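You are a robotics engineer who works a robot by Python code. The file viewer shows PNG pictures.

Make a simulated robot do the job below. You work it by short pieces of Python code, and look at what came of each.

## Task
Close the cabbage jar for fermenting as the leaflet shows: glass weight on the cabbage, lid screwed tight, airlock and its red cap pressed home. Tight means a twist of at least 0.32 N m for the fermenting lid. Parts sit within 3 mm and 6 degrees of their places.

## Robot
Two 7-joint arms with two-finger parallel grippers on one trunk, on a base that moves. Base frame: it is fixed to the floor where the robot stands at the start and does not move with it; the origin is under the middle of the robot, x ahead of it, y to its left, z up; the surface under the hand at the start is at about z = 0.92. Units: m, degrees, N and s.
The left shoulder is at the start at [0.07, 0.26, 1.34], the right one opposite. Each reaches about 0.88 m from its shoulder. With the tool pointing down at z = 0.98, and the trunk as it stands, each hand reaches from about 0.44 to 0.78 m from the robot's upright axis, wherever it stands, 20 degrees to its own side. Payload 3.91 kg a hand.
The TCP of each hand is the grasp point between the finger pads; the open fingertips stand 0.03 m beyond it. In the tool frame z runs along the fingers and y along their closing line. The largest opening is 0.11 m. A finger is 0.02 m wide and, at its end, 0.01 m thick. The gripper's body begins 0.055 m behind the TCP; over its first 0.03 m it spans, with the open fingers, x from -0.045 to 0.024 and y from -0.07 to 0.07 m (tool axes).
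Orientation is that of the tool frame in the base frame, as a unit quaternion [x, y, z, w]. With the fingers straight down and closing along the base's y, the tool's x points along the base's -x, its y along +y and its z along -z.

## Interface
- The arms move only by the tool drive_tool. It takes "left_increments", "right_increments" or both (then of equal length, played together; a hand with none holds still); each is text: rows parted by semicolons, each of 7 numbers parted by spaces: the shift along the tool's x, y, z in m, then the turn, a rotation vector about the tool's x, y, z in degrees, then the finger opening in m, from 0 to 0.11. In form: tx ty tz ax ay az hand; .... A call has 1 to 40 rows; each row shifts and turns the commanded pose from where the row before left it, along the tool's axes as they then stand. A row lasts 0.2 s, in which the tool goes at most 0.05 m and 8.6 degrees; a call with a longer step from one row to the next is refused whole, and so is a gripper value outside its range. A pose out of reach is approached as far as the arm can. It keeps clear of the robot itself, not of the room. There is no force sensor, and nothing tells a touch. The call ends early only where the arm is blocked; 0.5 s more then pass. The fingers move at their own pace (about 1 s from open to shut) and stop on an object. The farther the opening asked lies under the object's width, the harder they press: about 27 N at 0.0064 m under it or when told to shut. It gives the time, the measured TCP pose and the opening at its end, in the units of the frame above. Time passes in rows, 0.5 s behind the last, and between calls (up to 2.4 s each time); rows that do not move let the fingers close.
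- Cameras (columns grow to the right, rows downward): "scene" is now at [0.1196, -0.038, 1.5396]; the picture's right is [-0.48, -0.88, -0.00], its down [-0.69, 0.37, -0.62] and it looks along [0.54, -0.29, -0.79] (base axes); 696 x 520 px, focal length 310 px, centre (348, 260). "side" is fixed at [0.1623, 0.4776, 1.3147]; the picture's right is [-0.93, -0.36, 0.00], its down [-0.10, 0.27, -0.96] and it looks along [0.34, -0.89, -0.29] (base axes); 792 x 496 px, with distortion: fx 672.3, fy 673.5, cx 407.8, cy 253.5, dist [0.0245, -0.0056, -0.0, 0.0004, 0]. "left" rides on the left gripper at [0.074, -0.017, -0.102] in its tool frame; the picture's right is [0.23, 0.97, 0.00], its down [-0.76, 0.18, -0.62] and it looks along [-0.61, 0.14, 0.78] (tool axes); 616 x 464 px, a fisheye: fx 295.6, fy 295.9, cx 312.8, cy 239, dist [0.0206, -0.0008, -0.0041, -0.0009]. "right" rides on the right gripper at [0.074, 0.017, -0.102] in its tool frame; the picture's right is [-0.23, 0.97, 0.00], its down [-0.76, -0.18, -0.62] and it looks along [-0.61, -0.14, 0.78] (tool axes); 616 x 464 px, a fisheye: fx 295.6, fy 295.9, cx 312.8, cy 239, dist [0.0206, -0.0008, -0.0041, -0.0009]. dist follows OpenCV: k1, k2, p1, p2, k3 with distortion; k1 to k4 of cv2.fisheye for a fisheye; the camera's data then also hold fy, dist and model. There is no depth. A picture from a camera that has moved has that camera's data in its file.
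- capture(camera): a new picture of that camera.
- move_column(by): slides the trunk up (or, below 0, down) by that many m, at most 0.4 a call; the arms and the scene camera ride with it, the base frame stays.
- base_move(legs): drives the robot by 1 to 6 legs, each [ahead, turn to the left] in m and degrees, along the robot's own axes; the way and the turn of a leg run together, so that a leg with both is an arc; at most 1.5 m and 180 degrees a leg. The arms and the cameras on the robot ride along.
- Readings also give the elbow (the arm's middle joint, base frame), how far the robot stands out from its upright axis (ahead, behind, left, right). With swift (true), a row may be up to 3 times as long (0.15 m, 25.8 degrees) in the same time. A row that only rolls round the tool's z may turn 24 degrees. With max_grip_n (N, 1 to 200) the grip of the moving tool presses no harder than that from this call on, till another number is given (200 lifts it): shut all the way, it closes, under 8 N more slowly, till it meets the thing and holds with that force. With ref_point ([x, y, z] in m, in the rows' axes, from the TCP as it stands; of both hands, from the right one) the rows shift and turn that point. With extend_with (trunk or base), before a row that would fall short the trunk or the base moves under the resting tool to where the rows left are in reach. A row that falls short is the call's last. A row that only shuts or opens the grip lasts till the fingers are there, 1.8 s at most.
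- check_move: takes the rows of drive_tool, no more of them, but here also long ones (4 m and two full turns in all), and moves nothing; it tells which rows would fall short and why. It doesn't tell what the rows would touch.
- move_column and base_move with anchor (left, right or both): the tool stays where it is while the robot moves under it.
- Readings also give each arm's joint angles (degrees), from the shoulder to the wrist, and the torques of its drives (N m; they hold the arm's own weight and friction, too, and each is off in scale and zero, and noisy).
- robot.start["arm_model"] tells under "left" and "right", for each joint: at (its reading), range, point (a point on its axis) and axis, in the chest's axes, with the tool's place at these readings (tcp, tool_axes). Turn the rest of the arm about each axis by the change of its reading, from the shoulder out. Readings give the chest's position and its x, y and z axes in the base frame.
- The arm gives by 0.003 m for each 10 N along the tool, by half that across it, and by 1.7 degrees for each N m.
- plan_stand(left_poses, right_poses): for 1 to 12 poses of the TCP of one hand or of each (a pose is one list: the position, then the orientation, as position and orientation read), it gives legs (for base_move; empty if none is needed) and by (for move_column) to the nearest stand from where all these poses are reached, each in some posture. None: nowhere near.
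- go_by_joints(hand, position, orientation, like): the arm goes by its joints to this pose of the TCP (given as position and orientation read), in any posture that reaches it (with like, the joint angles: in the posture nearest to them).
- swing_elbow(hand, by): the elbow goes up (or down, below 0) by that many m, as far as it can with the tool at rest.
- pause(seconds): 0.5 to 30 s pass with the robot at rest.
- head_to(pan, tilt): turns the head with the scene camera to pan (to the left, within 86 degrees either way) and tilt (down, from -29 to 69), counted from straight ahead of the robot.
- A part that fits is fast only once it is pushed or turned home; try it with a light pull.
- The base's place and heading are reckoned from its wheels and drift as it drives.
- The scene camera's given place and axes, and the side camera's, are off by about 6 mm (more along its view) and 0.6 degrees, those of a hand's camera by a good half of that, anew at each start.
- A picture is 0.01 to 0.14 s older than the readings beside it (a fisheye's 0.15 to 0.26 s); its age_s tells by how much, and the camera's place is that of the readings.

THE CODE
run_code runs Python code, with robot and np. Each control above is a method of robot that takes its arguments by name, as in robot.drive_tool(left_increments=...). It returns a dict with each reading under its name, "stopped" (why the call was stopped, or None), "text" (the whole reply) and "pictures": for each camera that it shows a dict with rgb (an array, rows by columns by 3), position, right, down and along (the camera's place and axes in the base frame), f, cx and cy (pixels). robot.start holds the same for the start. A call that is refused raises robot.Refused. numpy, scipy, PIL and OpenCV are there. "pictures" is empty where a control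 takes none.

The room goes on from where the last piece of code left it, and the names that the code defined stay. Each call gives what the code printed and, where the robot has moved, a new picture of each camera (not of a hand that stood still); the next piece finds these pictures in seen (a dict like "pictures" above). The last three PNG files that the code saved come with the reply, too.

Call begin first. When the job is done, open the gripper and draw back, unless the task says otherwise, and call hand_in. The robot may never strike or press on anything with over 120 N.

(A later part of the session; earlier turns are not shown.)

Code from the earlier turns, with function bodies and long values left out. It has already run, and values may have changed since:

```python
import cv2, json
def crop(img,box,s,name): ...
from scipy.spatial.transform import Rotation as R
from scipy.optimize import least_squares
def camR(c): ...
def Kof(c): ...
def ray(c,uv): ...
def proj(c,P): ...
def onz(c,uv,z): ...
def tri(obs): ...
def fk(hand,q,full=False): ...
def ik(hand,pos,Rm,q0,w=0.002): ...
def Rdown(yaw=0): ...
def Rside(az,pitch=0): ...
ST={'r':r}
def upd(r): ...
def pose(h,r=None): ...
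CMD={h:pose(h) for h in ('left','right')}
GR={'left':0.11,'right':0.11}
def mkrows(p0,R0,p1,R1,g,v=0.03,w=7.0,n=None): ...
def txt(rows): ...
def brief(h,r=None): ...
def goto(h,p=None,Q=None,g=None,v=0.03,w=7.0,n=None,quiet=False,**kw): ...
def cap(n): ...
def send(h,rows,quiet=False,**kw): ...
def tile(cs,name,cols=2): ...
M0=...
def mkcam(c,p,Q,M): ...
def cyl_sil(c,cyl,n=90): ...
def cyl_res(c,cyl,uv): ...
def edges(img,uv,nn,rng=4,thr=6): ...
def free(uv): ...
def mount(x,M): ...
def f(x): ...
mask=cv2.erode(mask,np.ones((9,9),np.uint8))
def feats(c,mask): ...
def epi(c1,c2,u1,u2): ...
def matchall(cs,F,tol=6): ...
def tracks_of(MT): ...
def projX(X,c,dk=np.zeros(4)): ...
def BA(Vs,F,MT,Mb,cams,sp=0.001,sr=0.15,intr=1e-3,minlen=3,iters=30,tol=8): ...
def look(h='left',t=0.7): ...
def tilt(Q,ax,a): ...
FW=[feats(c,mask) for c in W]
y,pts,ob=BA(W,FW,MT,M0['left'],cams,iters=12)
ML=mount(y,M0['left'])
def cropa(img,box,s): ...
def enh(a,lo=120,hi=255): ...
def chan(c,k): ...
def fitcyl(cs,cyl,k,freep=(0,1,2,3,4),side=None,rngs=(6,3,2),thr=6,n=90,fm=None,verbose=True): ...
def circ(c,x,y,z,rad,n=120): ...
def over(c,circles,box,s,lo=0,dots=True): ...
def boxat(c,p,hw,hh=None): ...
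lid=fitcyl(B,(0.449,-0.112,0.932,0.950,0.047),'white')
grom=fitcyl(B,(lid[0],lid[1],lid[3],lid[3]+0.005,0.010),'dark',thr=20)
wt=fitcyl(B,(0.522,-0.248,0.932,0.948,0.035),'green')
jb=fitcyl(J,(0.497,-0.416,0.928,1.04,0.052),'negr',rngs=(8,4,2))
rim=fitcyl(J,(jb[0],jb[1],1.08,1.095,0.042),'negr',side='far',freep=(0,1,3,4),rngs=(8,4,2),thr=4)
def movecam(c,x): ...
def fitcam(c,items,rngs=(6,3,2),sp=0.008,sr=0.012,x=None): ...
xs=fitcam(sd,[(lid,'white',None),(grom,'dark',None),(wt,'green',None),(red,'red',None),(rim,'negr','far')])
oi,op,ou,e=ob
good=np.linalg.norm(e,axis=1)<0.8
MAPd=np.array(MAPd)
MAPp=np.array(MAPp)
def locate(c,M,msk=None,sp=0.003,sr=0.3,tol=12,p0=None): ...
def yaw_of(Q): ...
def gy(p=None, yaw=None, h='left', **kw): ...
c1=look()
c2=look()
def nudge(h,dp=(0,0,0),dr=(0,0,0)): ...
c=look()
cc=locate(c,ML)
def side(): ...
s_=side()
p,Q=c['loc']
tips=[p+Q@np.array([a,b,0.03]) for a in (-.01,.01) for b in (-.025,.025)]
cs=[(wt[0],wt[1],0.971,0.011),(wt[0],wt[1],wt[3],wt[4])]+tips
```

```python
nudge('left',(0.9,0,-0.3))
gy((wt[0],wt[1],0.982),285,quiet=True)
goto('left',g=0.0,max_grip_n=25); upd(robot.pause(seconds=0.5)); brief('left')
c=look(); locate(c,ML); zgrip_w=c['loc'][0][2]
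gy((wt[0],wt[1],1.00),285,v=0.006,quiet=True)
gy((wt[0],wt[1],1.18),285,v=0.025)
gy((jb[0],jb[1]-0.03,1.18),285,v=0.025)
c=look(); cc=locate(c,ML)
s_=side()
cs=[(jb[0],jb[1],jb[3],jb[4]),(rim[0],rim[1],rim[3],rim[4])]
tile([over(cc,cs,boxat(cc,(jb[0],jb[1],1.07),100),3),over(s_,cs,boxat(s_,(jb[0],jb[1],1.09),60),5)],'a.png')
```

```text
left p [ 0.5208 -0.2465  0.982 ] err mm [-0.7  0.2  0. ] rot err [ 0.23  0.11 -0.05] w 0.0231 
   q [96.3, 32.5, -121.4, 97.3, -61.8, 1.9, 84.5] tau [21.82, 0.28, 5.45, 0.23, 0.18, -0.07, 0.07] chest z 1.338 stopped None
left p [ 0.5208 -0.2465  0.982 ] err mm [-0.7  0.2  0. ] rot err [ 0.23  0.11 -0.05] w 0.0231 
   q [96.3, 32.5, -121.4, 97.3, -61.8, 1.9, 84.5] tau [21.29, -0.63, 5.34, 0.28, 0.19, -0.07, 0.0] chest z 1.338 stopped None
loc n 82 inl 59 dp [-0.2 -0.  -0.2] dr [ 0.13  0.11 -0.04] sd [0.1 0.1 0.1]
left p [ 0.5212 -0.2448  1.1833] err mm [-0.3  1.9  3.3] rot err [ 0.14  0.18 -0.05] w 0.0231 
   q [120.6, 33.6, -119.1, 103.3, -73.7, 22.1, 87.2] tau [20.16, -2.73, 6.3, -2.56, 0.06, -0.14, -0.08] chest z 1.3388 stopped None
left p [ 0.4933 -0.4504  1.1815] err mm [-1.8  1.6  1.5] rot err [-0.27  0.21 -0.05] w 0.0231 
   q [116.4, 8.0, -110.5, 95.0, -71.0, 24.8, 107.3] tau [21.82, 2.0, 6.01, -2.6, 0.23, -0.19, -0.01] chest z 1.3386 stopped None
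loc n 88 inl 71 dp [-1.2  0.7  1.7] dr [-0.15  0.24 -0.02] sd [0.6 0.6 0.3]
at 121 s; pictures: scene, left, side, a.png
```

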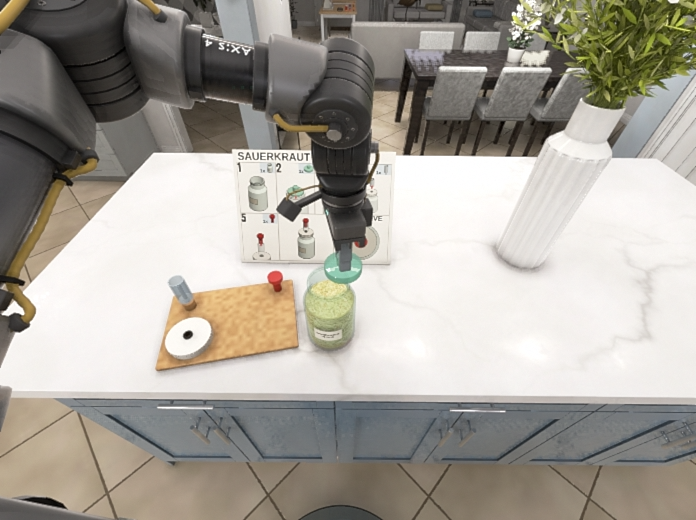

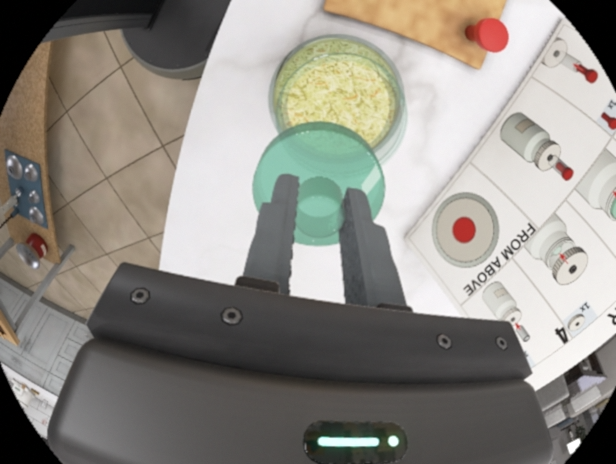

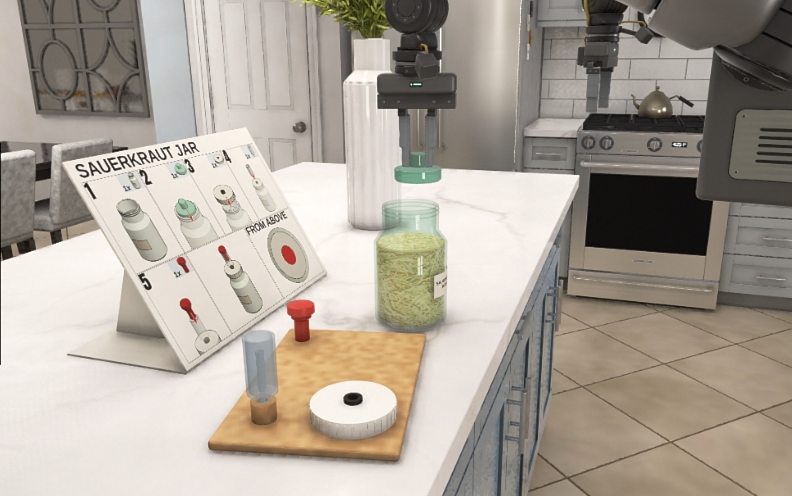

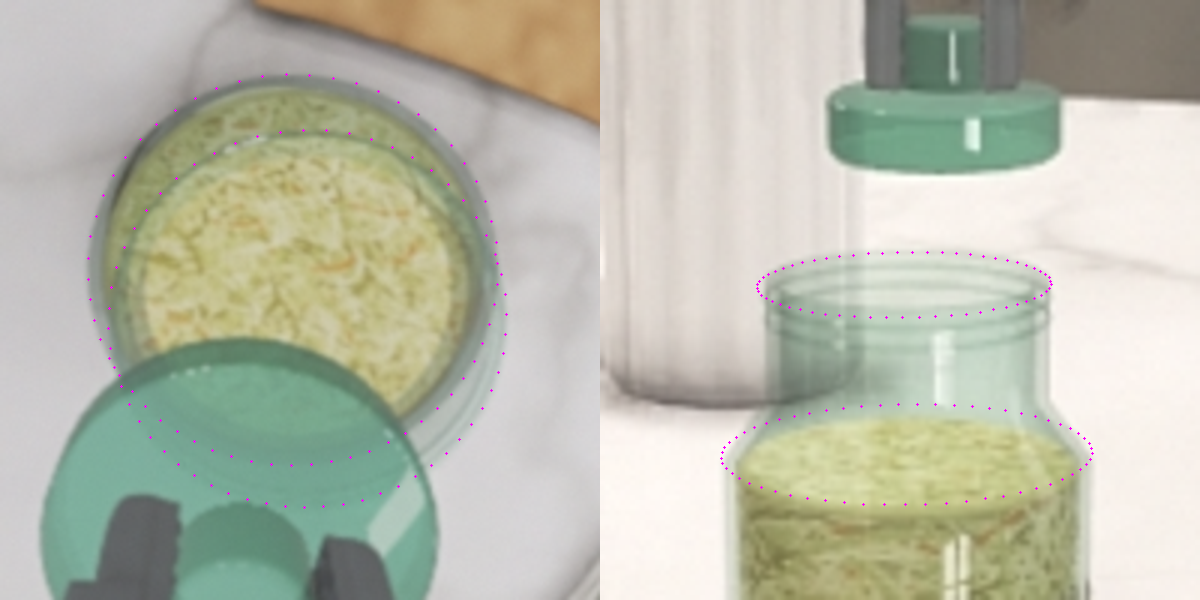

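```python
gy((jb[0],jb[1],1.18),285,v=0.015,quiet=True)
gy((jb[0],jb[1],1.153),285,v=0.008)
c=look(); cc=locate(c,ML); p,Q=c['loc']
gm2=np.zeros((464,616),np.uint8); cv2.fillPoly(gm2,[np.array([(255,172),(302,170),(302,300),(230,300)]),np.array([(338,183),(368,183),(410,310),(338,310)])],1)
def free2(uv):
    i=np.clip(uv.round().astype(int),0,[615,463]); return gm2[i[:,1],i[:,0]]==0
wz=p[2]-zgrip_w
w2=fitcyl([cc],(p[0],p[1],wt[2]+wz,wt[3]+wz,wt[4]),'green',freep=(0,1),fm=free2)
j2=fitcyl([cc],jb,'negr',freep=(0,1),side='near',fm=free2,rngs=(3,2))
print('tcp',p,'weight-jar mm',(w2[:2]-jb[:2])*1000,(w2[:2]-j2[:2])*1000)
s_=side()
cs=[(jb[0],jb[1],jb[3],jb[4]),(rim[0],rim[1],rim[3],rim[4]),(w2[0],w2[1],w2[2],w2[4])]
tile([over(cc,cs,boxat(cc,(jb[0],jb[1],1.09),100),3),over(s_,cs,boxat(s_,(jb[0],jb[1],1.09),60),5)],'a.png')
```

```text
left p [ 0.4938 -0.4213  1.1534] err mm [-1.3  0.7  0.4] rot err [-0.27  0.21 -0.05] w 0.0231 
   q [114.0, 12.1, -112.4, 99.2, -69.1, 20.7, 107.1] tau [21.86, 1.54, 6.25, -2.04, 0.25, -0.16, -0.04] chest z 1.3401 stopped None
loc n 118 inl 84 dp [-0.4  1.2 -0.1] dr [-0.26  0.21 -0.01] sd [0.3 0.4 0.2]
green [ 0.4948 -0.4213  1.1049  1.1194  0.0346] n [55] med 0.2
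negr [ 0.4951 -0.4222  0.9256  1.0449  0.0547] n [20] med 0.16
tcp [ 0.4947 -0.4208  1.1529] weight-jar mm [-0.2954  0.7123] [-0.3495  0.8415]
at 123 s; pictures: scene, left, side, a.png
```

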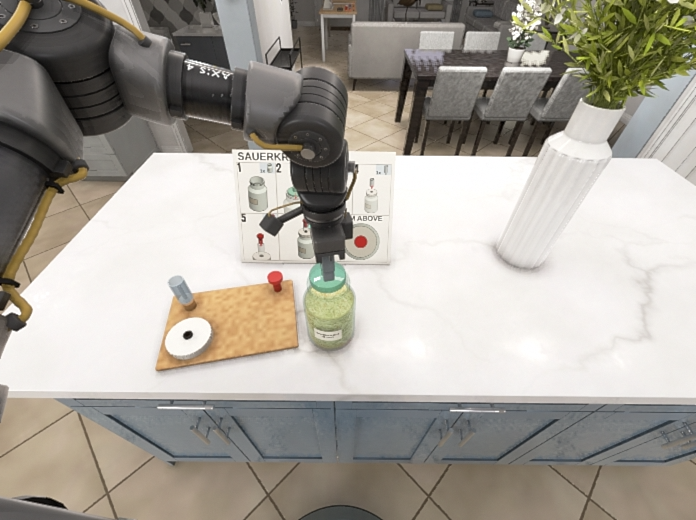

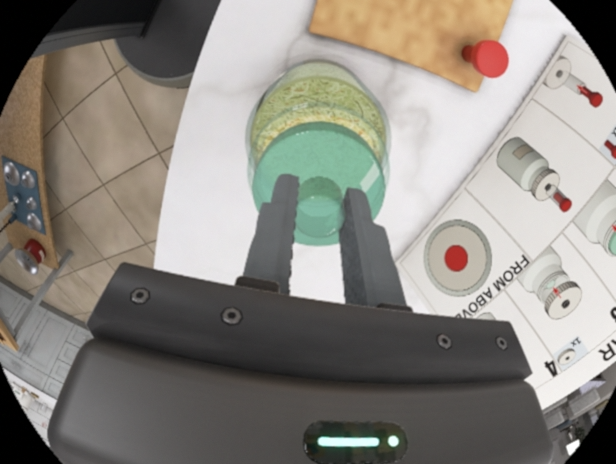

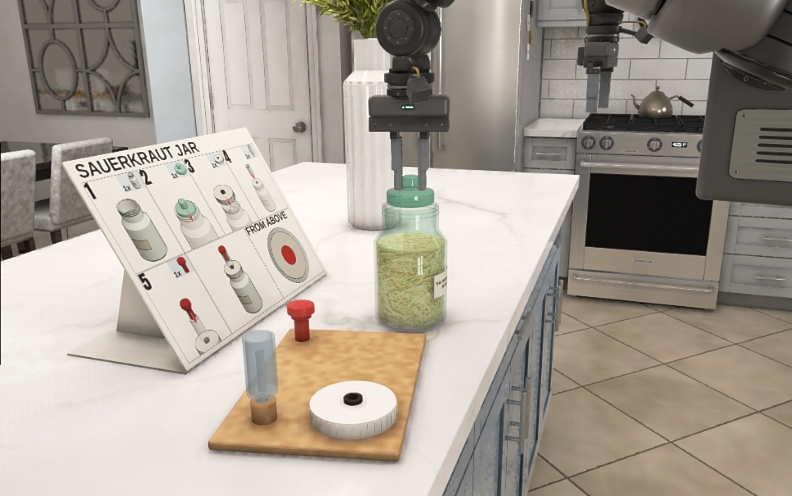

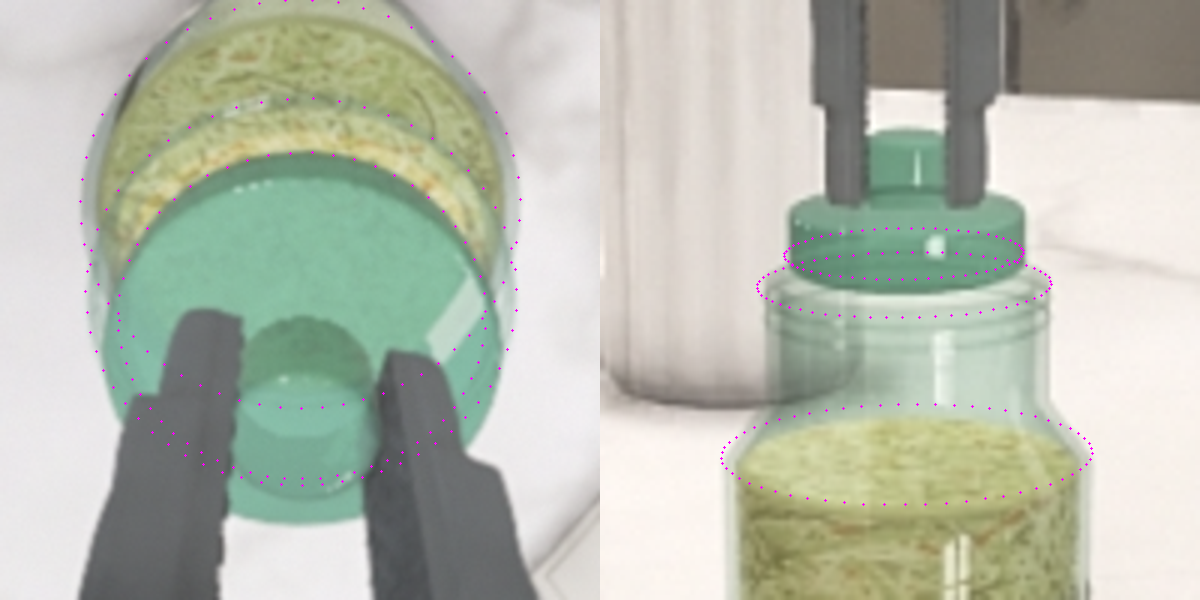

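```python
def jac(h,r):
    p,Q,P_,A=fk(h,r[h+'_joint angles'],True); C=np.array(r['chest axes']).T
    return np.c_[np.cross(A,p-P_)@C.T,A@C.T]   # 7x6
def wrench(h,r,r0):
    # force that the hand exerts, change since r0
    dt=np.array(r[h+'_joint torques'])-np.array(r0[h+'_joint torques']); J_=jac(h,r)
    w=1/np.array([.6,.6,.4,.4,.1,.1,.05]); A=np.r_[J_*w[:,None],np.c_[np.zeros((3,3)),np.eye(3)/0.5]]
    return np.linalg.lstsq(A,np.r_[dt*w,0,0,0],rcond=None)[0]
def steps(h,xy,zs,r0,v=0.002,fmax=None):
    for z in zs:
        r=goto(h,(xy[0],xy[1],z),v=v,quiet=True); F_=wrench(h,r,r0)
        print('z %.4f'%z,'lag mm',((pose(h)[0]-CMD[h][0])*1000).round(1),'F',F_[:3].round(1),'M',F_[3:].round(2),'w',r[h+'_gripper_width'])
        if fmax and -F_[2]>fmax: break
xy=(jb[0]+0.0003,jb[1]-0.0007)
r0=gy((*xy,1.105),285,v=0.005)
steps('left',xy,[1.100,1.097,1.095,1.093,1.091],r0,fmax=6)
c=look(); cc=locate(c,ML); p,Q=c['loc']; wz=p[2]-zgrip_w
w2=fitcyl([cc],(p[0],p[1],wt[2]+wz,wt[3]+wz,wt[4]),'green',freep=(0,1),fm=free2); print(p,'weight bottom',0.932+wz)
s_=side()
tile([over(cc,[],boxat(cc,(jb[0],jb[1],1.06),100),3),over(s_,[],boxat(s_,(jb[0],jb[1],1.07),50),6)],'a.png')
```

```text
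left p [ 0.4946 -0.4226  1.106 ] err mm [-0.8  0.1  1. ] rot err [-0.27  0.21 -0.05] w 0.0231 
   q [108.7, 11.6, -114.0, 98.7, -67.2, 15.3, 107.1] tau [22.79, 0.81, 6.18, -2.06, 0.07, -0.04, 0.01] chest z 1.3401 stopped None
z 1.1000 lag mm [-1.5  0.   0.8] F [-0.2 -0.3 -0.1] M [ 0.09 -0.07 -0.06] w 0.0231
z 1.0970 lag mm [-0.2  0.3 -0.3] F [-1.8 -0.3 -2. ] M [-0.04 -0.49  0.06] w 0.0231
z 1.0950 lag mm [0.2 0.6 0.2] F [-1.7  1.9  0.5] M [-0.48 -0.39 -0.  ] w 0.0231
z 1.0930 lag mm [0.  0.6 2. ] F [ 0.8 -1.1 -6.4] M [-0.01  0.18 -0.1 ] w 0.0232
loc n 82 inl 56 dp [-0.5  1.1  1.7] dr [-0.06 -0.01 -0.01] sd [0.3 0.4 0.3]
green [ 0.4949 -0.4219  1.0466  1.0612  0.0346] n [38] med 0.31
[ 0.4949 -0.4217  1.0947] weight bottom 1.0448634603156928
at 130 s; pictures: scene, left, side, a.png
```

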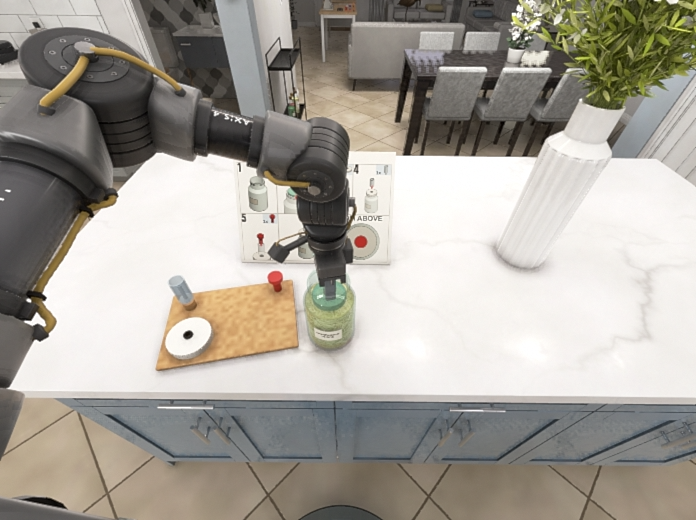

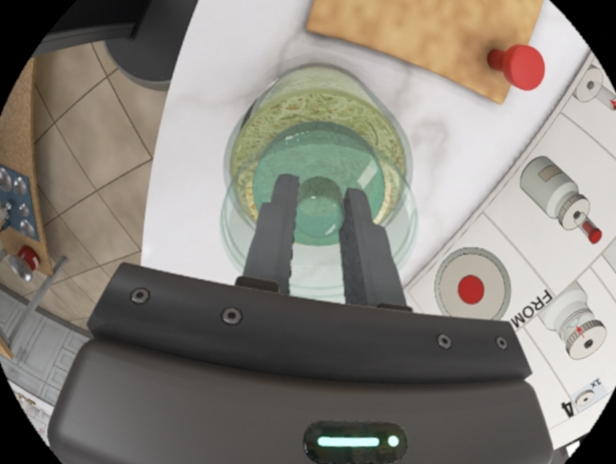

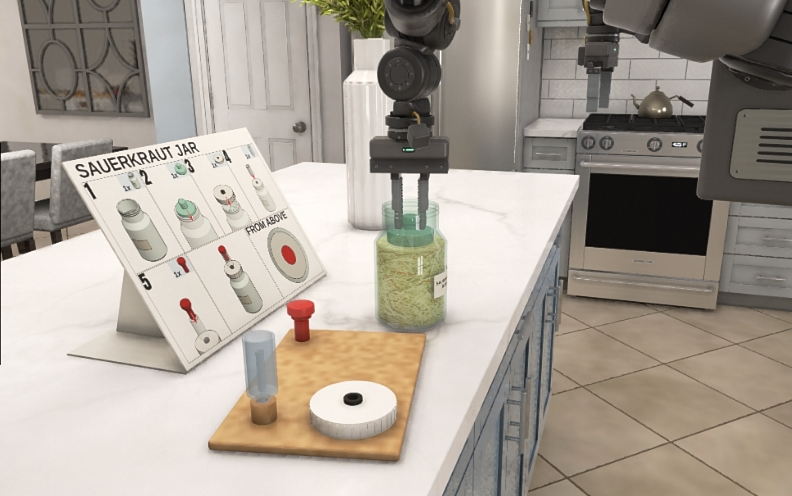

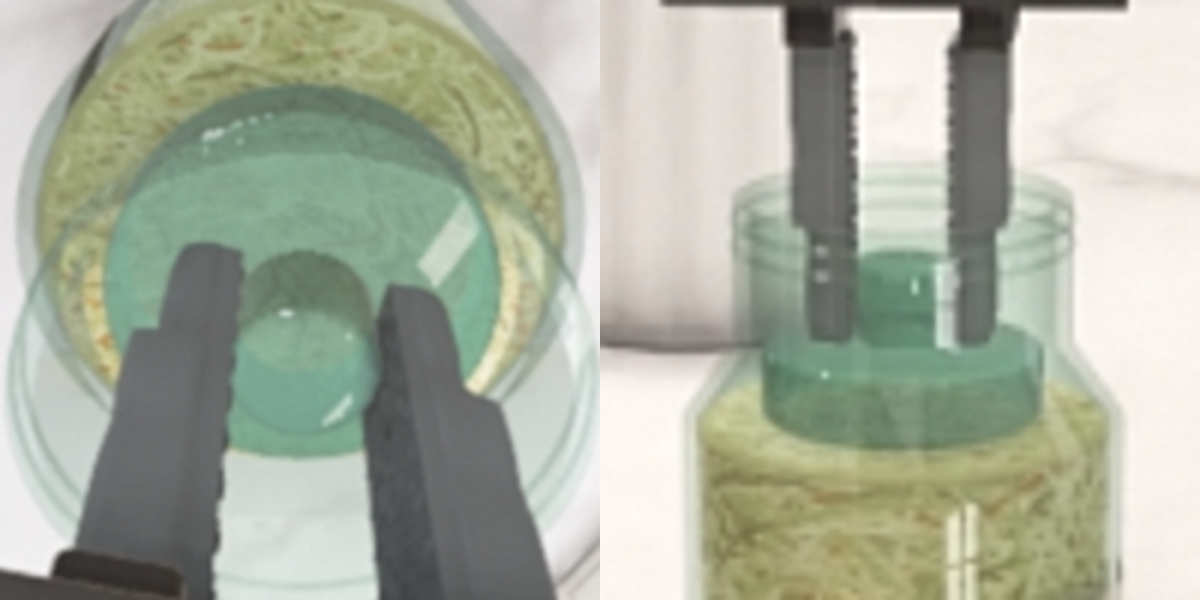

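```python
goto('left',(*xy,1.094),quiet=True)
goto('left',g=0.034); 
gy((*xy,1.17),285,v=0.008,quiet=True)
gy((xy[0],xy[1]-0.03,1.17),285,g=0.11,v=0.015,quiet=True)
c=look(); cc=locate(c,ML); CA=[cc]
gy((xy[0]-0.03,xy[1],1.17),180,quiet=True); c=look(); CA.append(locate(c,ML))
w3=fitcyl(CA,(jb[0],jb[1],1.046,1.061,wt[4]),'green',freep=(0,1,3))
j3=fitcyl(CA,jb,'negr',freep=(0,1),rngs=(3,2))
tile([over(c_,[(w3[0],w3[1],w3[3],w3[4]),(j3[0],j3[1],rim[3],rim[4])],boxat(c_,(jb[0],jb[1],1.06),100),3) for c_ in CA],'a.png')
```

```text
left p [ 0.4957 -0.424   1.0933] err mm [ 0.3 -1.3 -0.7] rot err [-0.    0.    0.27] w 0.0341 
   q [107.4, 11.2, -114.4, 98.2, -67.0, 14.0, 107.1] tau [20.86, -0.01, 5.4, -0.92, 0.16, 0.01, -0.02] chest z 1.3397 stopped None
loc n 101 inl 72 dp [-1.9  0.3 -0.8] dr [ 0.01  0.04 -0.07] sd [0.5 0.6 0.2]
loc n 64 inl 43 dp [ 0.3 -0.4  0.1] dr [ 0.1   0.2  -0.02] sd [0.5 0.4 0.6]
green [ 0.4954 -0.4226  1.046   1.061   0.0346] n [90, 90] med 0.32
negr [ 0.4947 -0.4217  0.9256  1.0449  0.0547] n [87, 85] med 0.34
at 139 s; pictures: scene, left, side, a.png
```

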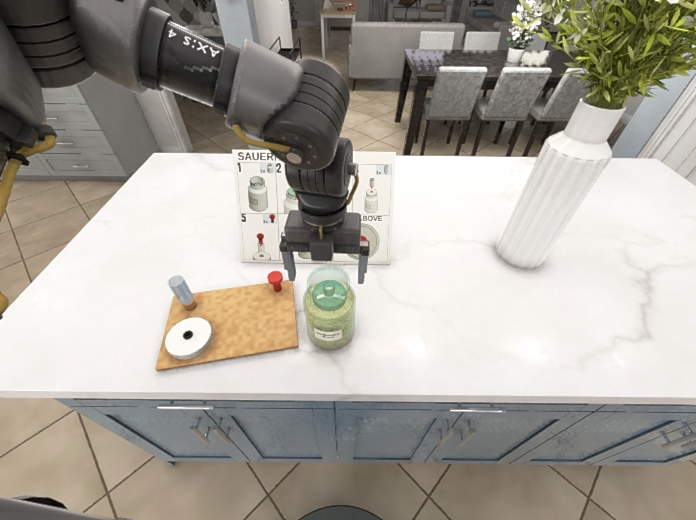

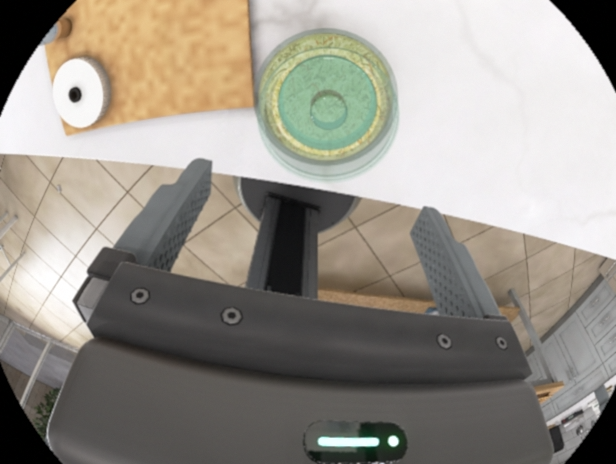

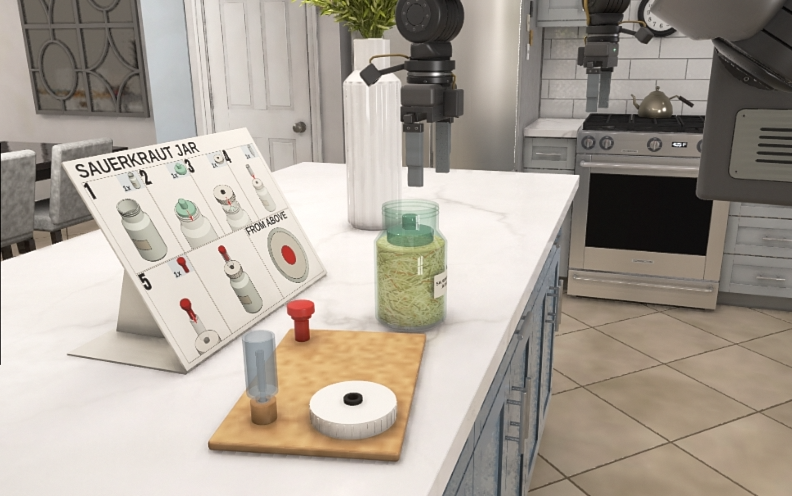

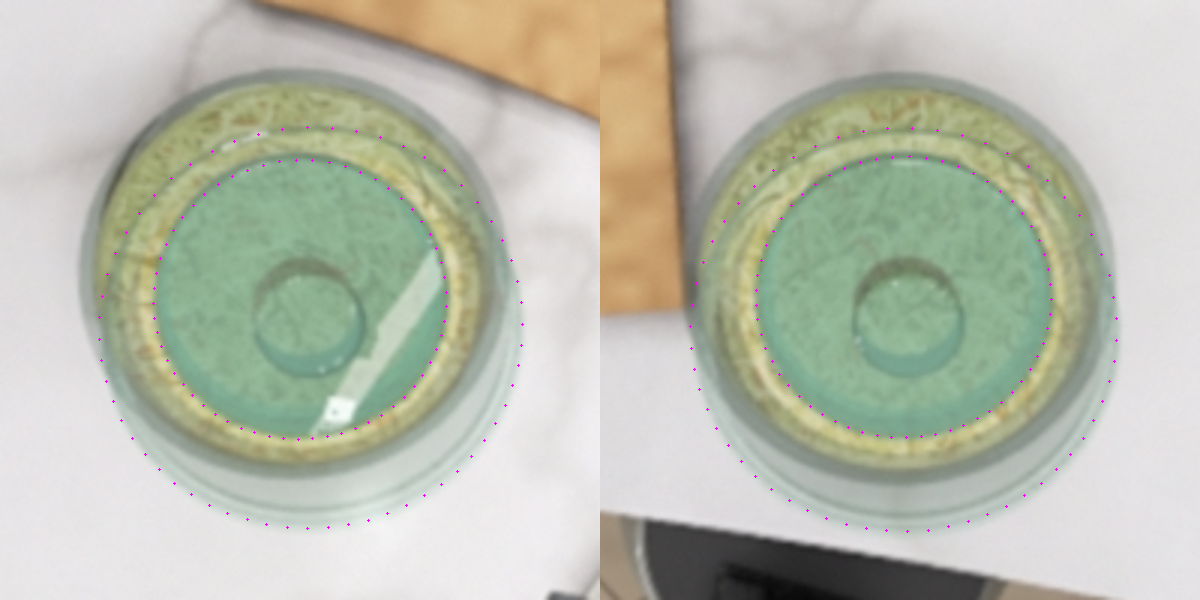

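```python
gy((0.47,-0.28,1.17),230,quiet=True)
gy((lid[0],lid[1],1.10),300)
r=ST['r']; Cp=np.array(r['chest position']); Cm=np.array(r['chest axes']).T
def ikw(h,p,Q,q0): return ik(h,Cm.T@(np.array(p)-Cp),Cm.T@Q,q0)
def ptsw(h,q):
    p,Q,P_,A=fk(h,q,True); return np.r_[P_,[p]]@Cm.T+Cp,Cm@Q
jc=np.array([jb[0],jb[1],0.995])
for az in (45,60,75,90):
    Q=Rside(az,6)
    for back,up in ((0.04,0),(0.2,0.13)):
        q,e=ikw('right',jc-back*Q[:,2]+[0,0,up],Q,[26,32,-63,102,10,-9,-143]); P_,_=ptsw('right',q)
        print(az,back,q.round(),round(e,4),'elbow',P_[3].round(2),'wrist',P_[5].round(2))
Q=Rside(65,6); pre=jc-0.2*Q[:,2]+[0,0,0.13]; q1,e=ikw('right',pre,Q,[26,32,-63,102,10,-9,-143]); q0=np.array(r['right_joint angles'])
for t in np.linspace(0,1,7):
    P_,Q_=ptsw('right',q0+(q1-q0)*t); print(round(t,2),'elbow',P_[3].round(2),'wrist',P_[5].round(2),'tcp',P_[7].round(2))
```

```text
left p [ 0.4464 -0.1132  1.0983] err mm [-1.8 -0.6 -1.7] rot err [-0.2   0.11  0.16] w 0.1098 
   q [120.4, 56.0, -129.7, 119.1, -70.0, 8.0, 94.5] tau [15.57, -6.11, 5.74, -0.51, 0.12, -0.09, -0.07] chest z 1.3398 stopped None
45 0.04 [  27.   20.  -72.  103.   13.  -19. -150.] 0.0 elbow [ 0.18 -0.85  1.02] wrist [ 0.33 -0.58  1.02]
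45 0.2 [  19.   39.  -55.  144.    0.  -38. -142.] 0.005 elbow [ 0.11 -0.96  1.05] wrist [ 0.22 -0.7   1.16]
60 0.04 [  33.   23.  -67.   98.   -6.   -4. -141.] 0.0 elbow [ 0.2  -0.88  1.04] wrist [ 0.38 -0.62  1.02]
60 0.2 [  28.   47.  -45.  133.  -22.  -12. -121.] 0.0 elbow [ 0.13 -1.01  1.11] wrist [ 0.3  -0.76  1.17]
75 0.04 [  41.   23.  -68.   88.  -19.   14. -138.] 0.0 elbow [ 0.24 -0.88  1.08] wrist [ 0.44 -0.64  1.02]
75 0.2 [  42.   48.  -51.  115.  -29.   16. -120.] 0.0 elbow [ 0.18 -1.01  1.15] wrist [ 0.39 -0.8   1.17]
90 0.04 [  51.   19.  -75.   73.  -27.   35. -140.] 0.0 elbow [ 0.29 -0.86  1.12] wrist [ 0.5  -0.65  1.02]
90 0.2 [  61.   42.  -68.   92.  -32.   42. -126.] 0.0 elbow [ 0.26 -0.99  1.2 ] wrist [ 0.5  -0.81  1.17]
0.0 elbow [ 0.06 -1.05  1.54] wrist [ 0.29 -0.99  1.42] tcp [ 0.29 -0.99  1.23]
0.17 elbow [ 0.02 -1.09  1.47] wrist [ 0.27 -1.02  1.36] tcp [ 0.29 -0.98  1.18]
0.33 elbow [ 0.01 -1.11  1.39] wrist [ 0.26 -1.02  1.3 ] tcp [ 0.31 -0.94  1.13]
0.5 elbow [ 0.01 -1.11  1.3 ] wrist [ 0.27 -0.99  1.24] tcp [ 0.34 -0.88  1.1 ]
0.67 elbow [ 0.04 -1.09  1.22] wrist [ 0.29 -0.94  1.19] tcp [ 0.37 -0.8   1.09]
0.83 elbow [ 0.09 -1.06  1.16] wrist [ 0.31 -0.86  1.17] tcp [ 0.4  -0.7   1.11]
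1.0 elbow [ 0.14 -1.01  1.11] wrist [ 0.33 -0.77  1.17] tcp [ 0.41 -0.6   1.15]
at 144 s; pictures: scene, left, side
```

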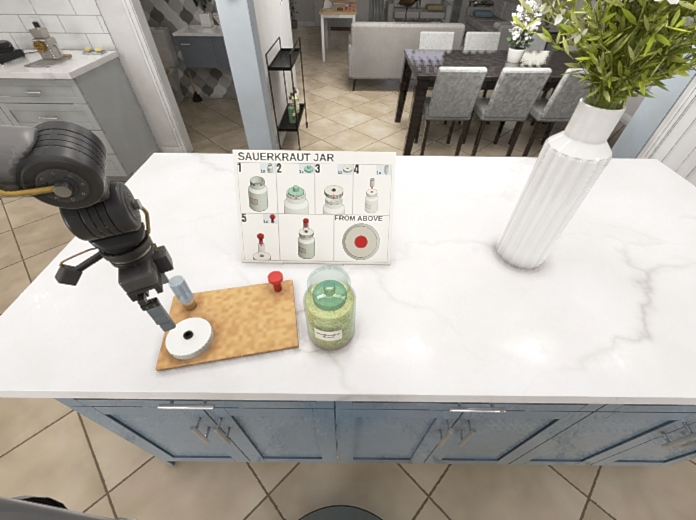

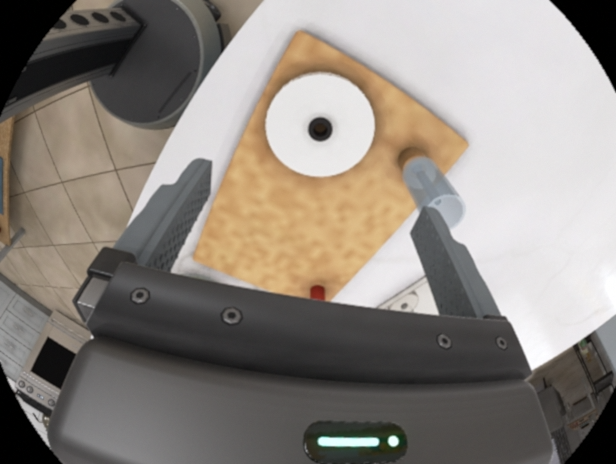

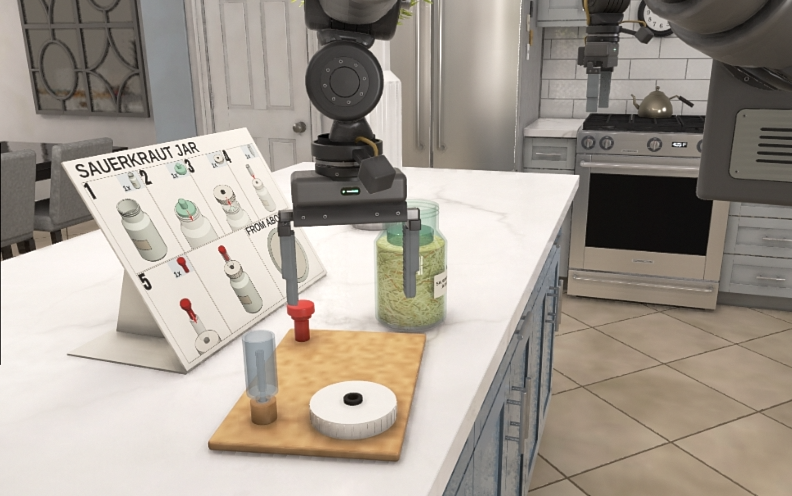

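```python
QR=Rside(70,6); pre=jc-0.22*QR[:,2]+[0,0,0.18]; q1,e=ikw('right',pre,QR,[35,45,-50,120,-25,0,-120]); print(pre,q1,e)
r=upd(robot.go_by_joints(hand='right',position=[float(x) for x in pre],orientation=[float(x) for x in R.from_matrix(QR).as_quat()],like=[float(x) for x in q1]))
CMD['right']=(pre,QR); brief('right'); brief('left'); upd(robot.pause(seconds=0.6))
```

```text
[ 0.4202 -0.6276  1.198 ] [  40.9162   52.1077  -44.191   126.3221  -28.8317    7.0715 -111.0637] 1.1284946883564653e-05
right p [ 0.4201 -0.6268  1.1976] err mm [-0.1  0.8 -0.4] rot err [-0.1   0.06 -0.12] w 0.11 
   q [50.1, 56.2, -59.2, 126.5, -18.7, 7.1, -110.1] tau [12.47, 4.62, 5.81, 1.56, 2.25, 0.56, 0.06] chest z 1.3398 stopped None
left p [ 0.4463 -0.1132  1.0987] err mm [-1.9 -0.6 -1.3] rot err [-0.16 -0.04 -0.1 ] w 0.1098 
   q [120.4, 56.0, -129.7, 119.1, -70.0, 8.0, 94.4] tau [15.89, -6.4, 5.73, -0.59, 0.06, -0.09, -0.02] chest z 1.3398 stopped None
at 150 s; pictures: scene, right, side
```

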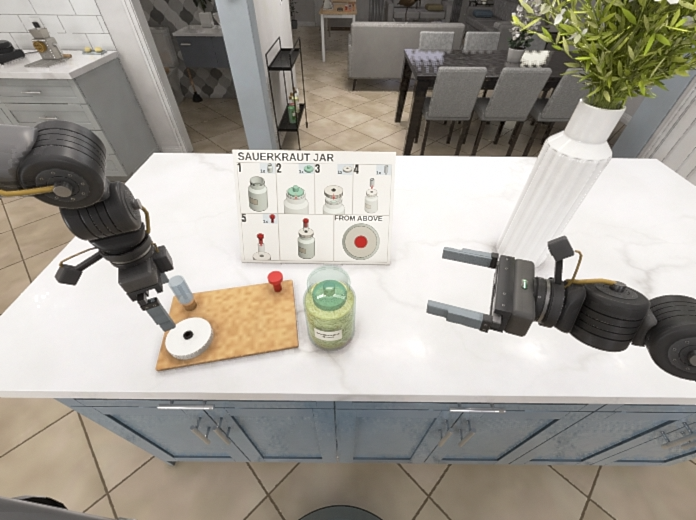

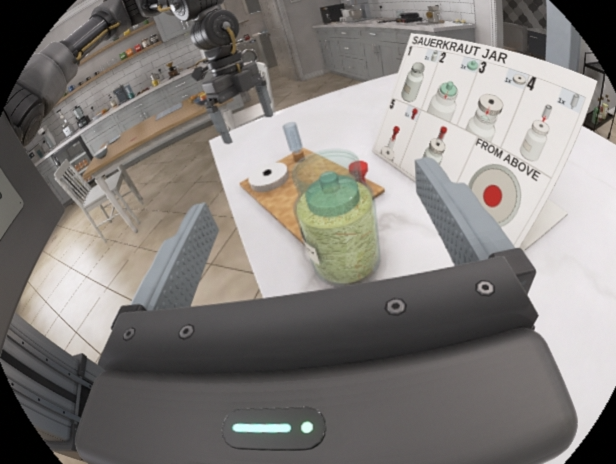

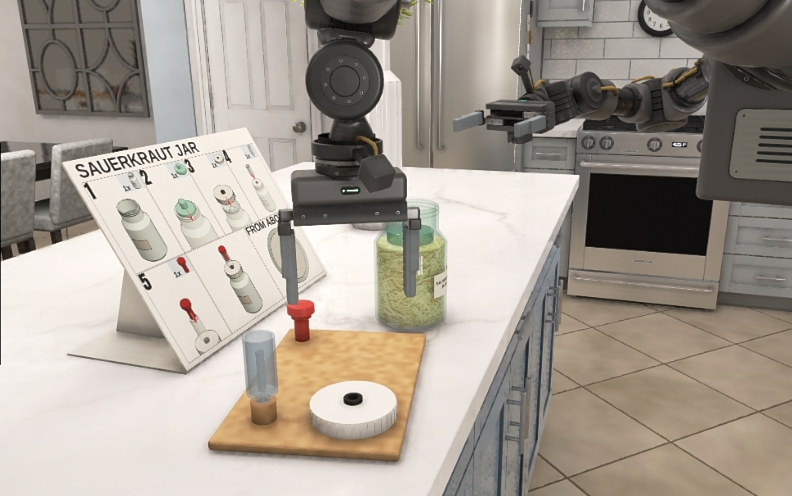

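```python
VR=[look('right')]
goto('right',jc-0.17*QR[:,2]+[0,0,0.08],v=0.02,quiet=True); VR.append(look('right'))
goto('right',jc-0.15*QR[:,2],v=0.015); VR.append(look('right'))
goto('right',jc-0.085*QR[:,2],v=0.01); VR.append(look('right'))
print(ST['r']['right_elbow'])
M0['right']=(np.mean([c['cmd'][1].T@(c['position']-c['cmd'][0]) for c in VR],0),R.from_matrix(np.array([c['cmd'][1].T@camR(c) for c in VR])).mean().as_matrix())
cs=[(jb[0],jb[1],jb[3],jb[4]),(jb[0],jb[1],0.925,jb[4]),(rim[0],rim[1],rim[3],rim[4])]
tile([over(mkcam(c,*c['cmd'],M0['right']),cs,(100,0,516,340),1.5) for c in VR],'a.png')
```

```text
right p [ 0.4438 -0.5606  1.0101] err mm [-0.2  1.6 -0.6] rot err [-0.04  0.11  0.03] w 0.11 
   q [36.2, 39.5, -68.1, 103.2, -12.3, 12.9, -135.2] tau [12.77, 2.96, 4.87, 3.66, 1.66, 0.92, 0.03] chest z 1.3398 stopped None
right p [ 0.4667 -0.5015  1.0033] err mm [ 0.5 -0.  -0.6] rot err [0.03 0.16 0.1 ] w 0.11 
   q [38.1, 30.3, -69.5, 97.1, -12.6, 9.5, -136.4] tau [14.46, 1.34, 5.1, 3.84, 1.6, 0.96, 0.09] chest z 1.3398 stopped None
[0.2175, -0.9211, 1.0793]
at 158 s; pictures: scene, right, side, a.png
```

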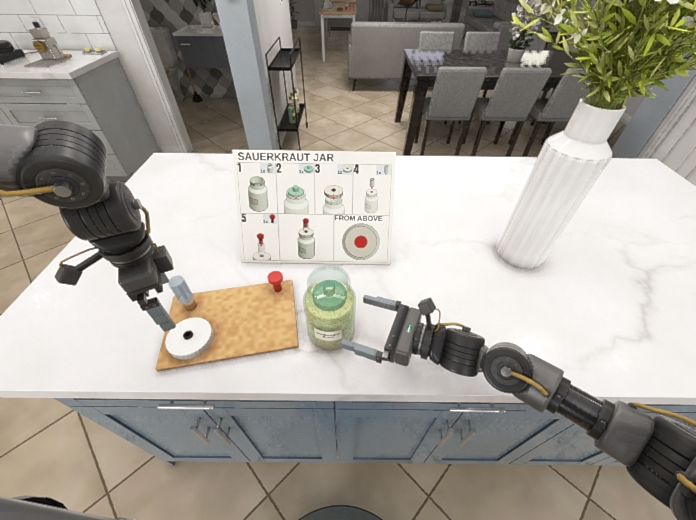

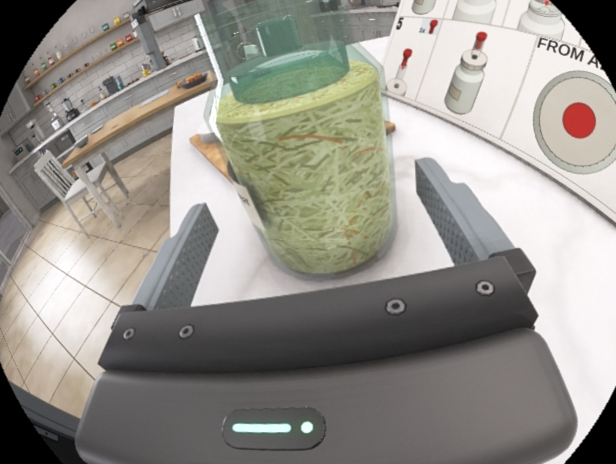

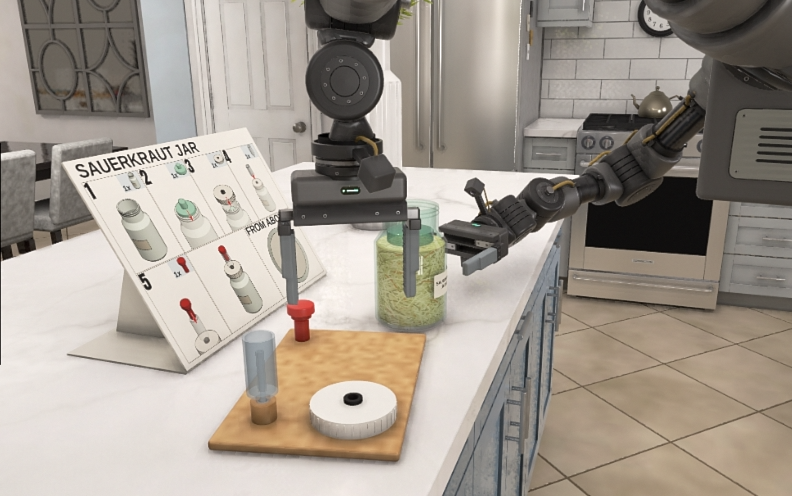

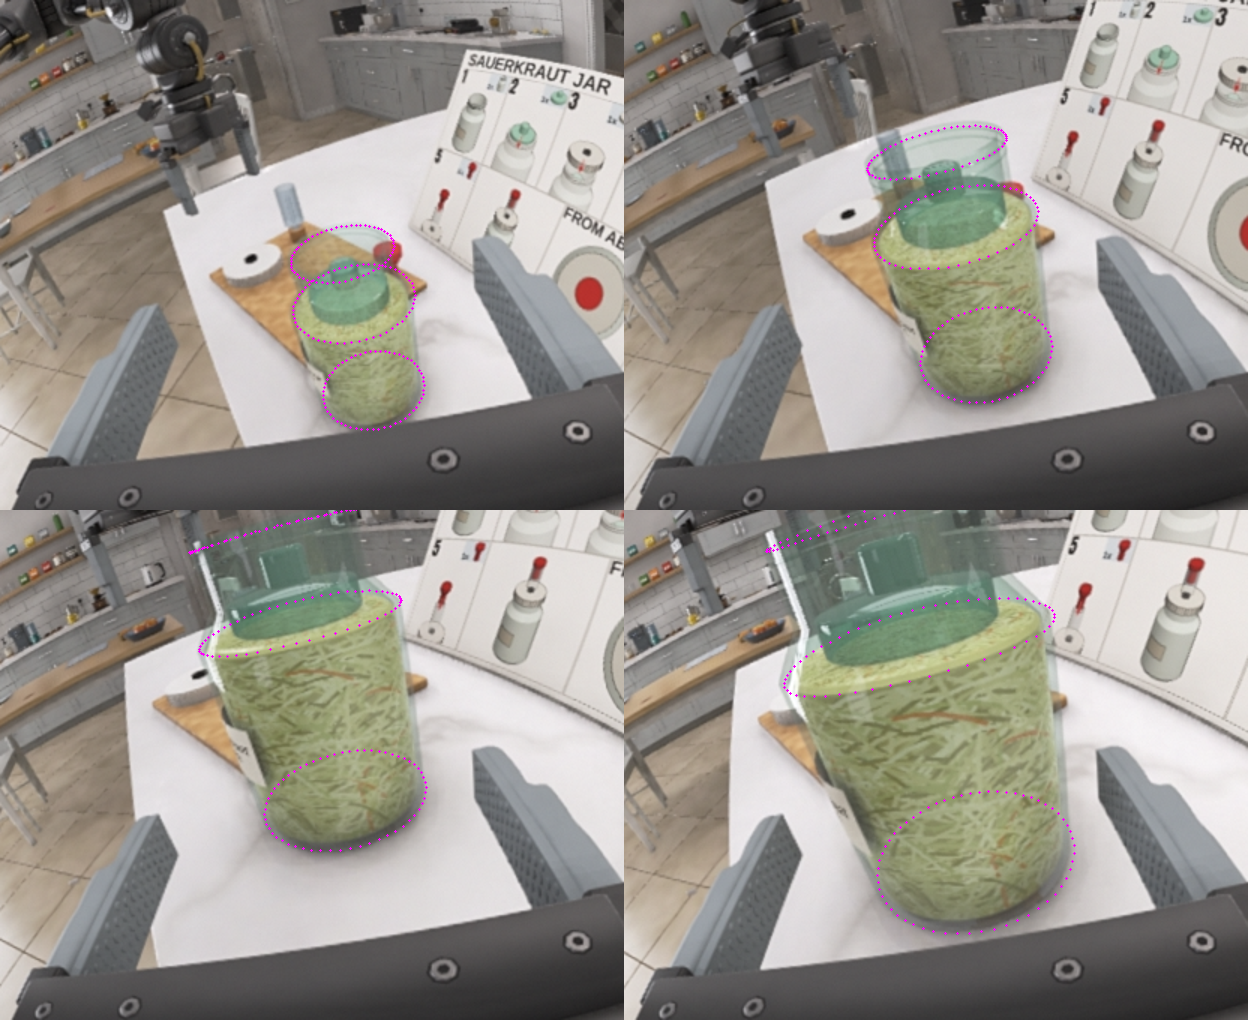

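```python
r0=goto('right',jc-0.055*QR[:,2],v=0.006)
r=goto('right',jc-0.042*QR[:,2],v=0.002); print(wrench('right',r,r0))
c_a=look('right'); s_a=side()
r=goto('right',g=0.0,max_grip_n=35); upd(robot.pause(seconds=1.0)); brief('right'); print(wrench('right',ST['r'],r0))
c_b=look('right'); s_b=side()
tile([c_a,c_b],'a.png')
tile([cropa(s_a['rgb'],(350,180,520,350),3.5),cropa(s_b['rgb'],(350,180,520,350),3.5)],'b.png')
```

```text
right p [ 0.4767 -0.4732  1.0007] err mm [ 0.3  0.2 -0. ] rot err [0.03 0.16 0.1 ] w 0.11 
   q [39.1, 25.9, -70.1, 93.9, -12.6, 8.2, -136.8] tau [14.57, 0.33, 4.99, 4.19, 1.6, 0.98, 0.1] chest z 1.3398 stopped None
right p [ 0.4819 -0.4605  0.9981] err mm [ 1.1  0.8 -1.3] rot err [-0.04  0.1  -0.19] w 0.11 
   q [39.4, 23.9, -70.4, 92.0, -12.4, 8.1, -137.2] tau [15.05, -1.07, 4.97, 3.67, 1.47, 1.13, 0.12] chest z 1.3398 stopped None
[ 3.231   2.849  -1.437   0.1834  0.0217  0.59  ]
right p [ 0.4816 -0.4607  0.9981] err mm [ 0.8  0.6 -1.3] rot err [ 0.03  0.15 -0.13] w 0.1064 
   q [39.3, 24.0, -70.4, 92.1, -12.4, 8.0, -137.2] tau [14.82, -0.61, 4.72, 3.42, 1.43, 1.09, 0.09] chest z 1.3398 stopped None
right p [ 0.4816 -0.4607  0.9981] err mm [ 0.8  0.6 -1.3] rot err [ 0.03  0.15 -0.13] w 0.1064 
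   q [39.3, 24.0, -70.4, 92.1, -12.4, 8.0, -137.2] tau [14.66, -0.51, 4.63, 3.49, 1.58, 0.98, 0.04] chest z 1.3398 stopped None
[ 2.5116  2.3177 -2.1657  0.28   -0.1313  0.3029]
at 164 s; pictures: scene, right, side, a.png, b.png
```

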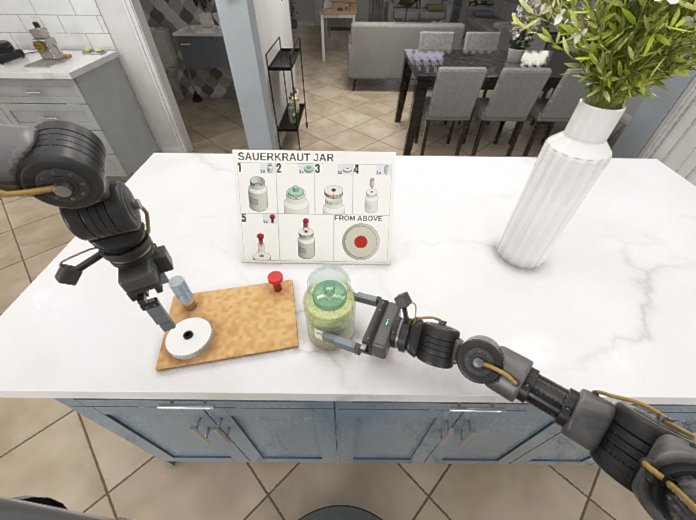

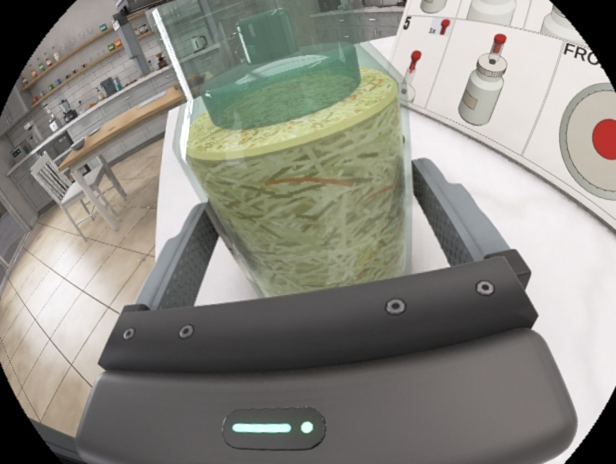

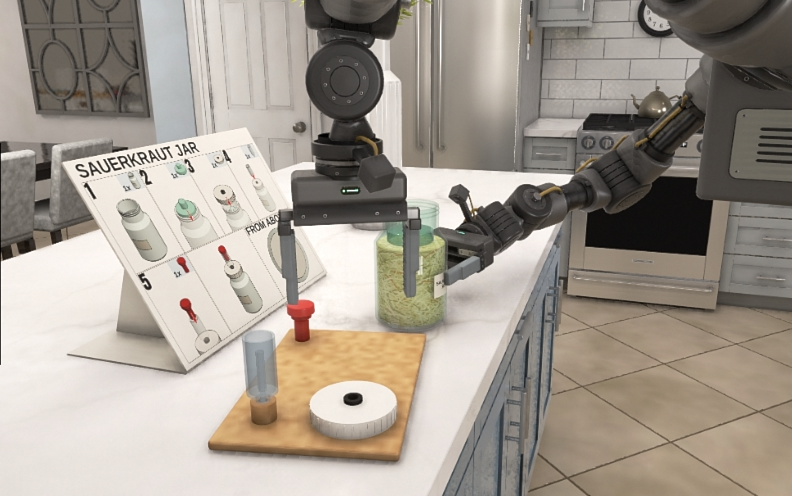

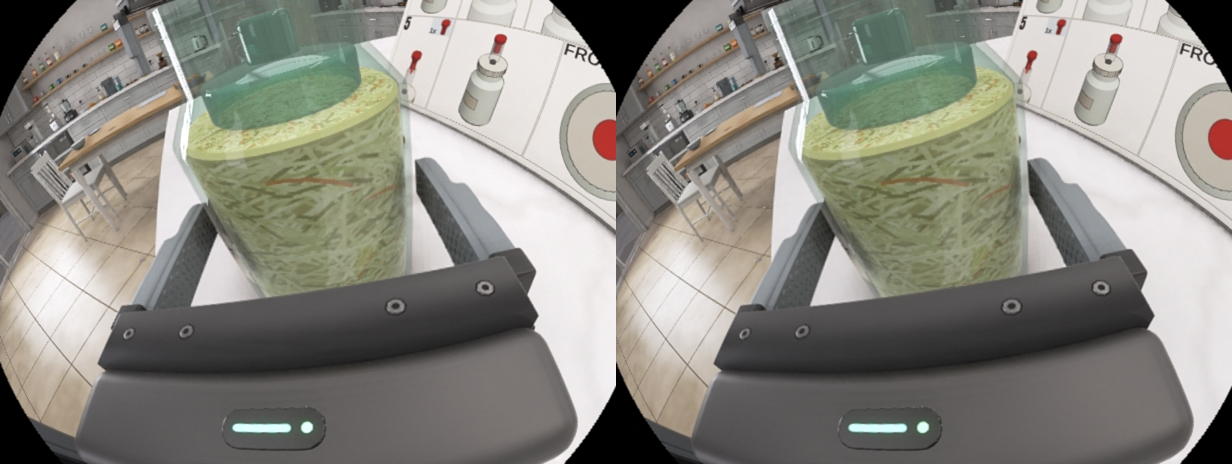

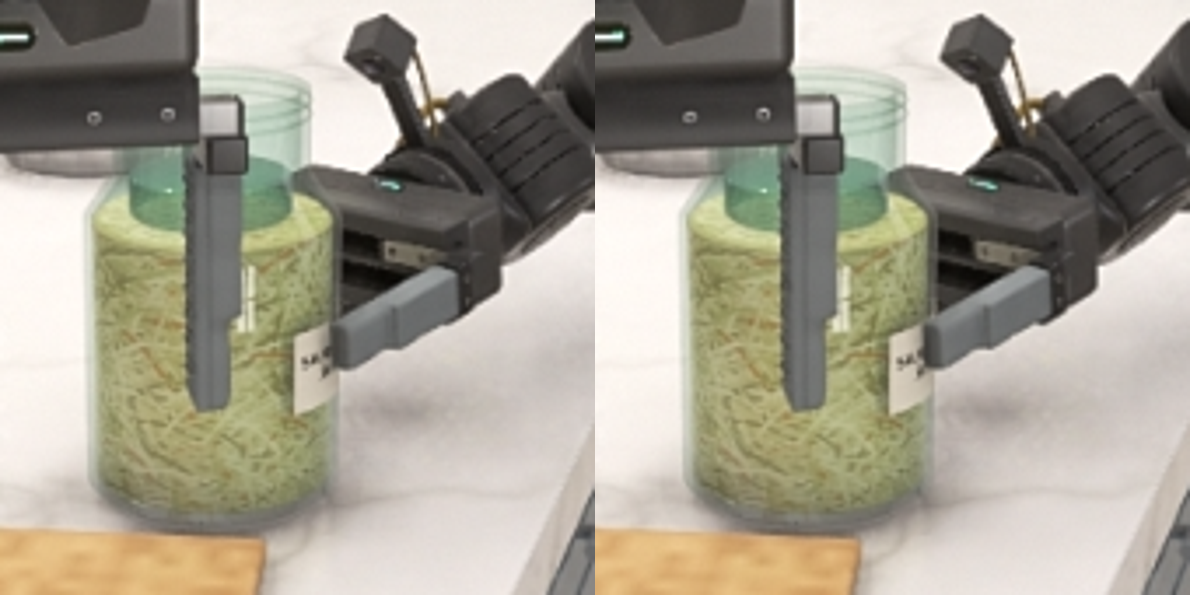

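```python
RJ0=c_b
gy((lid[0],lid[1],1.08),348,quiet=True)
c=look(); cc=locate(c,ML); l2=fitcyl([cc],lid,'white',freep=(0,1)); 
gy((lid[0],lid[1],0.995),348,v=0.015,quiet=True)
c=look(); cc=locate(c,ML); l2=fitcyl([cc],lid,'white',freep=(0,1)); g2=fitcyl([cc],grom,'dark',freep=(0,1),thr=20); p,Q=c['loc']; print('lid - tcp',(l2[:2]-p[:2])*1000)
```

```text
loc n 45 inl 38 dp [-2.6 -1.1 -0.1] dr [0.11 0.05 0.22] sd [0.4 0.5 0.6]
white [ 0.4484 -0.1124  0.9329  0.9503  0.047 ] n [90] med 0.19
loc n 5 inl 4 dp [-0.3 -0.5 -0.8] dr [-0.07 -0.03  0.13] sd [0.5 0.3 0.9]
white [ 0.4484 -0.1127  0.9329  0.9503  0.047 ] n [88] med 0.2
dark [ 0.4484 -0.1126  0.9508  0.9544  0.0102] n [90] med 0.43
lid - tcp [0.504  0.3921]
at 169 s; pictures: scene, left, side
```

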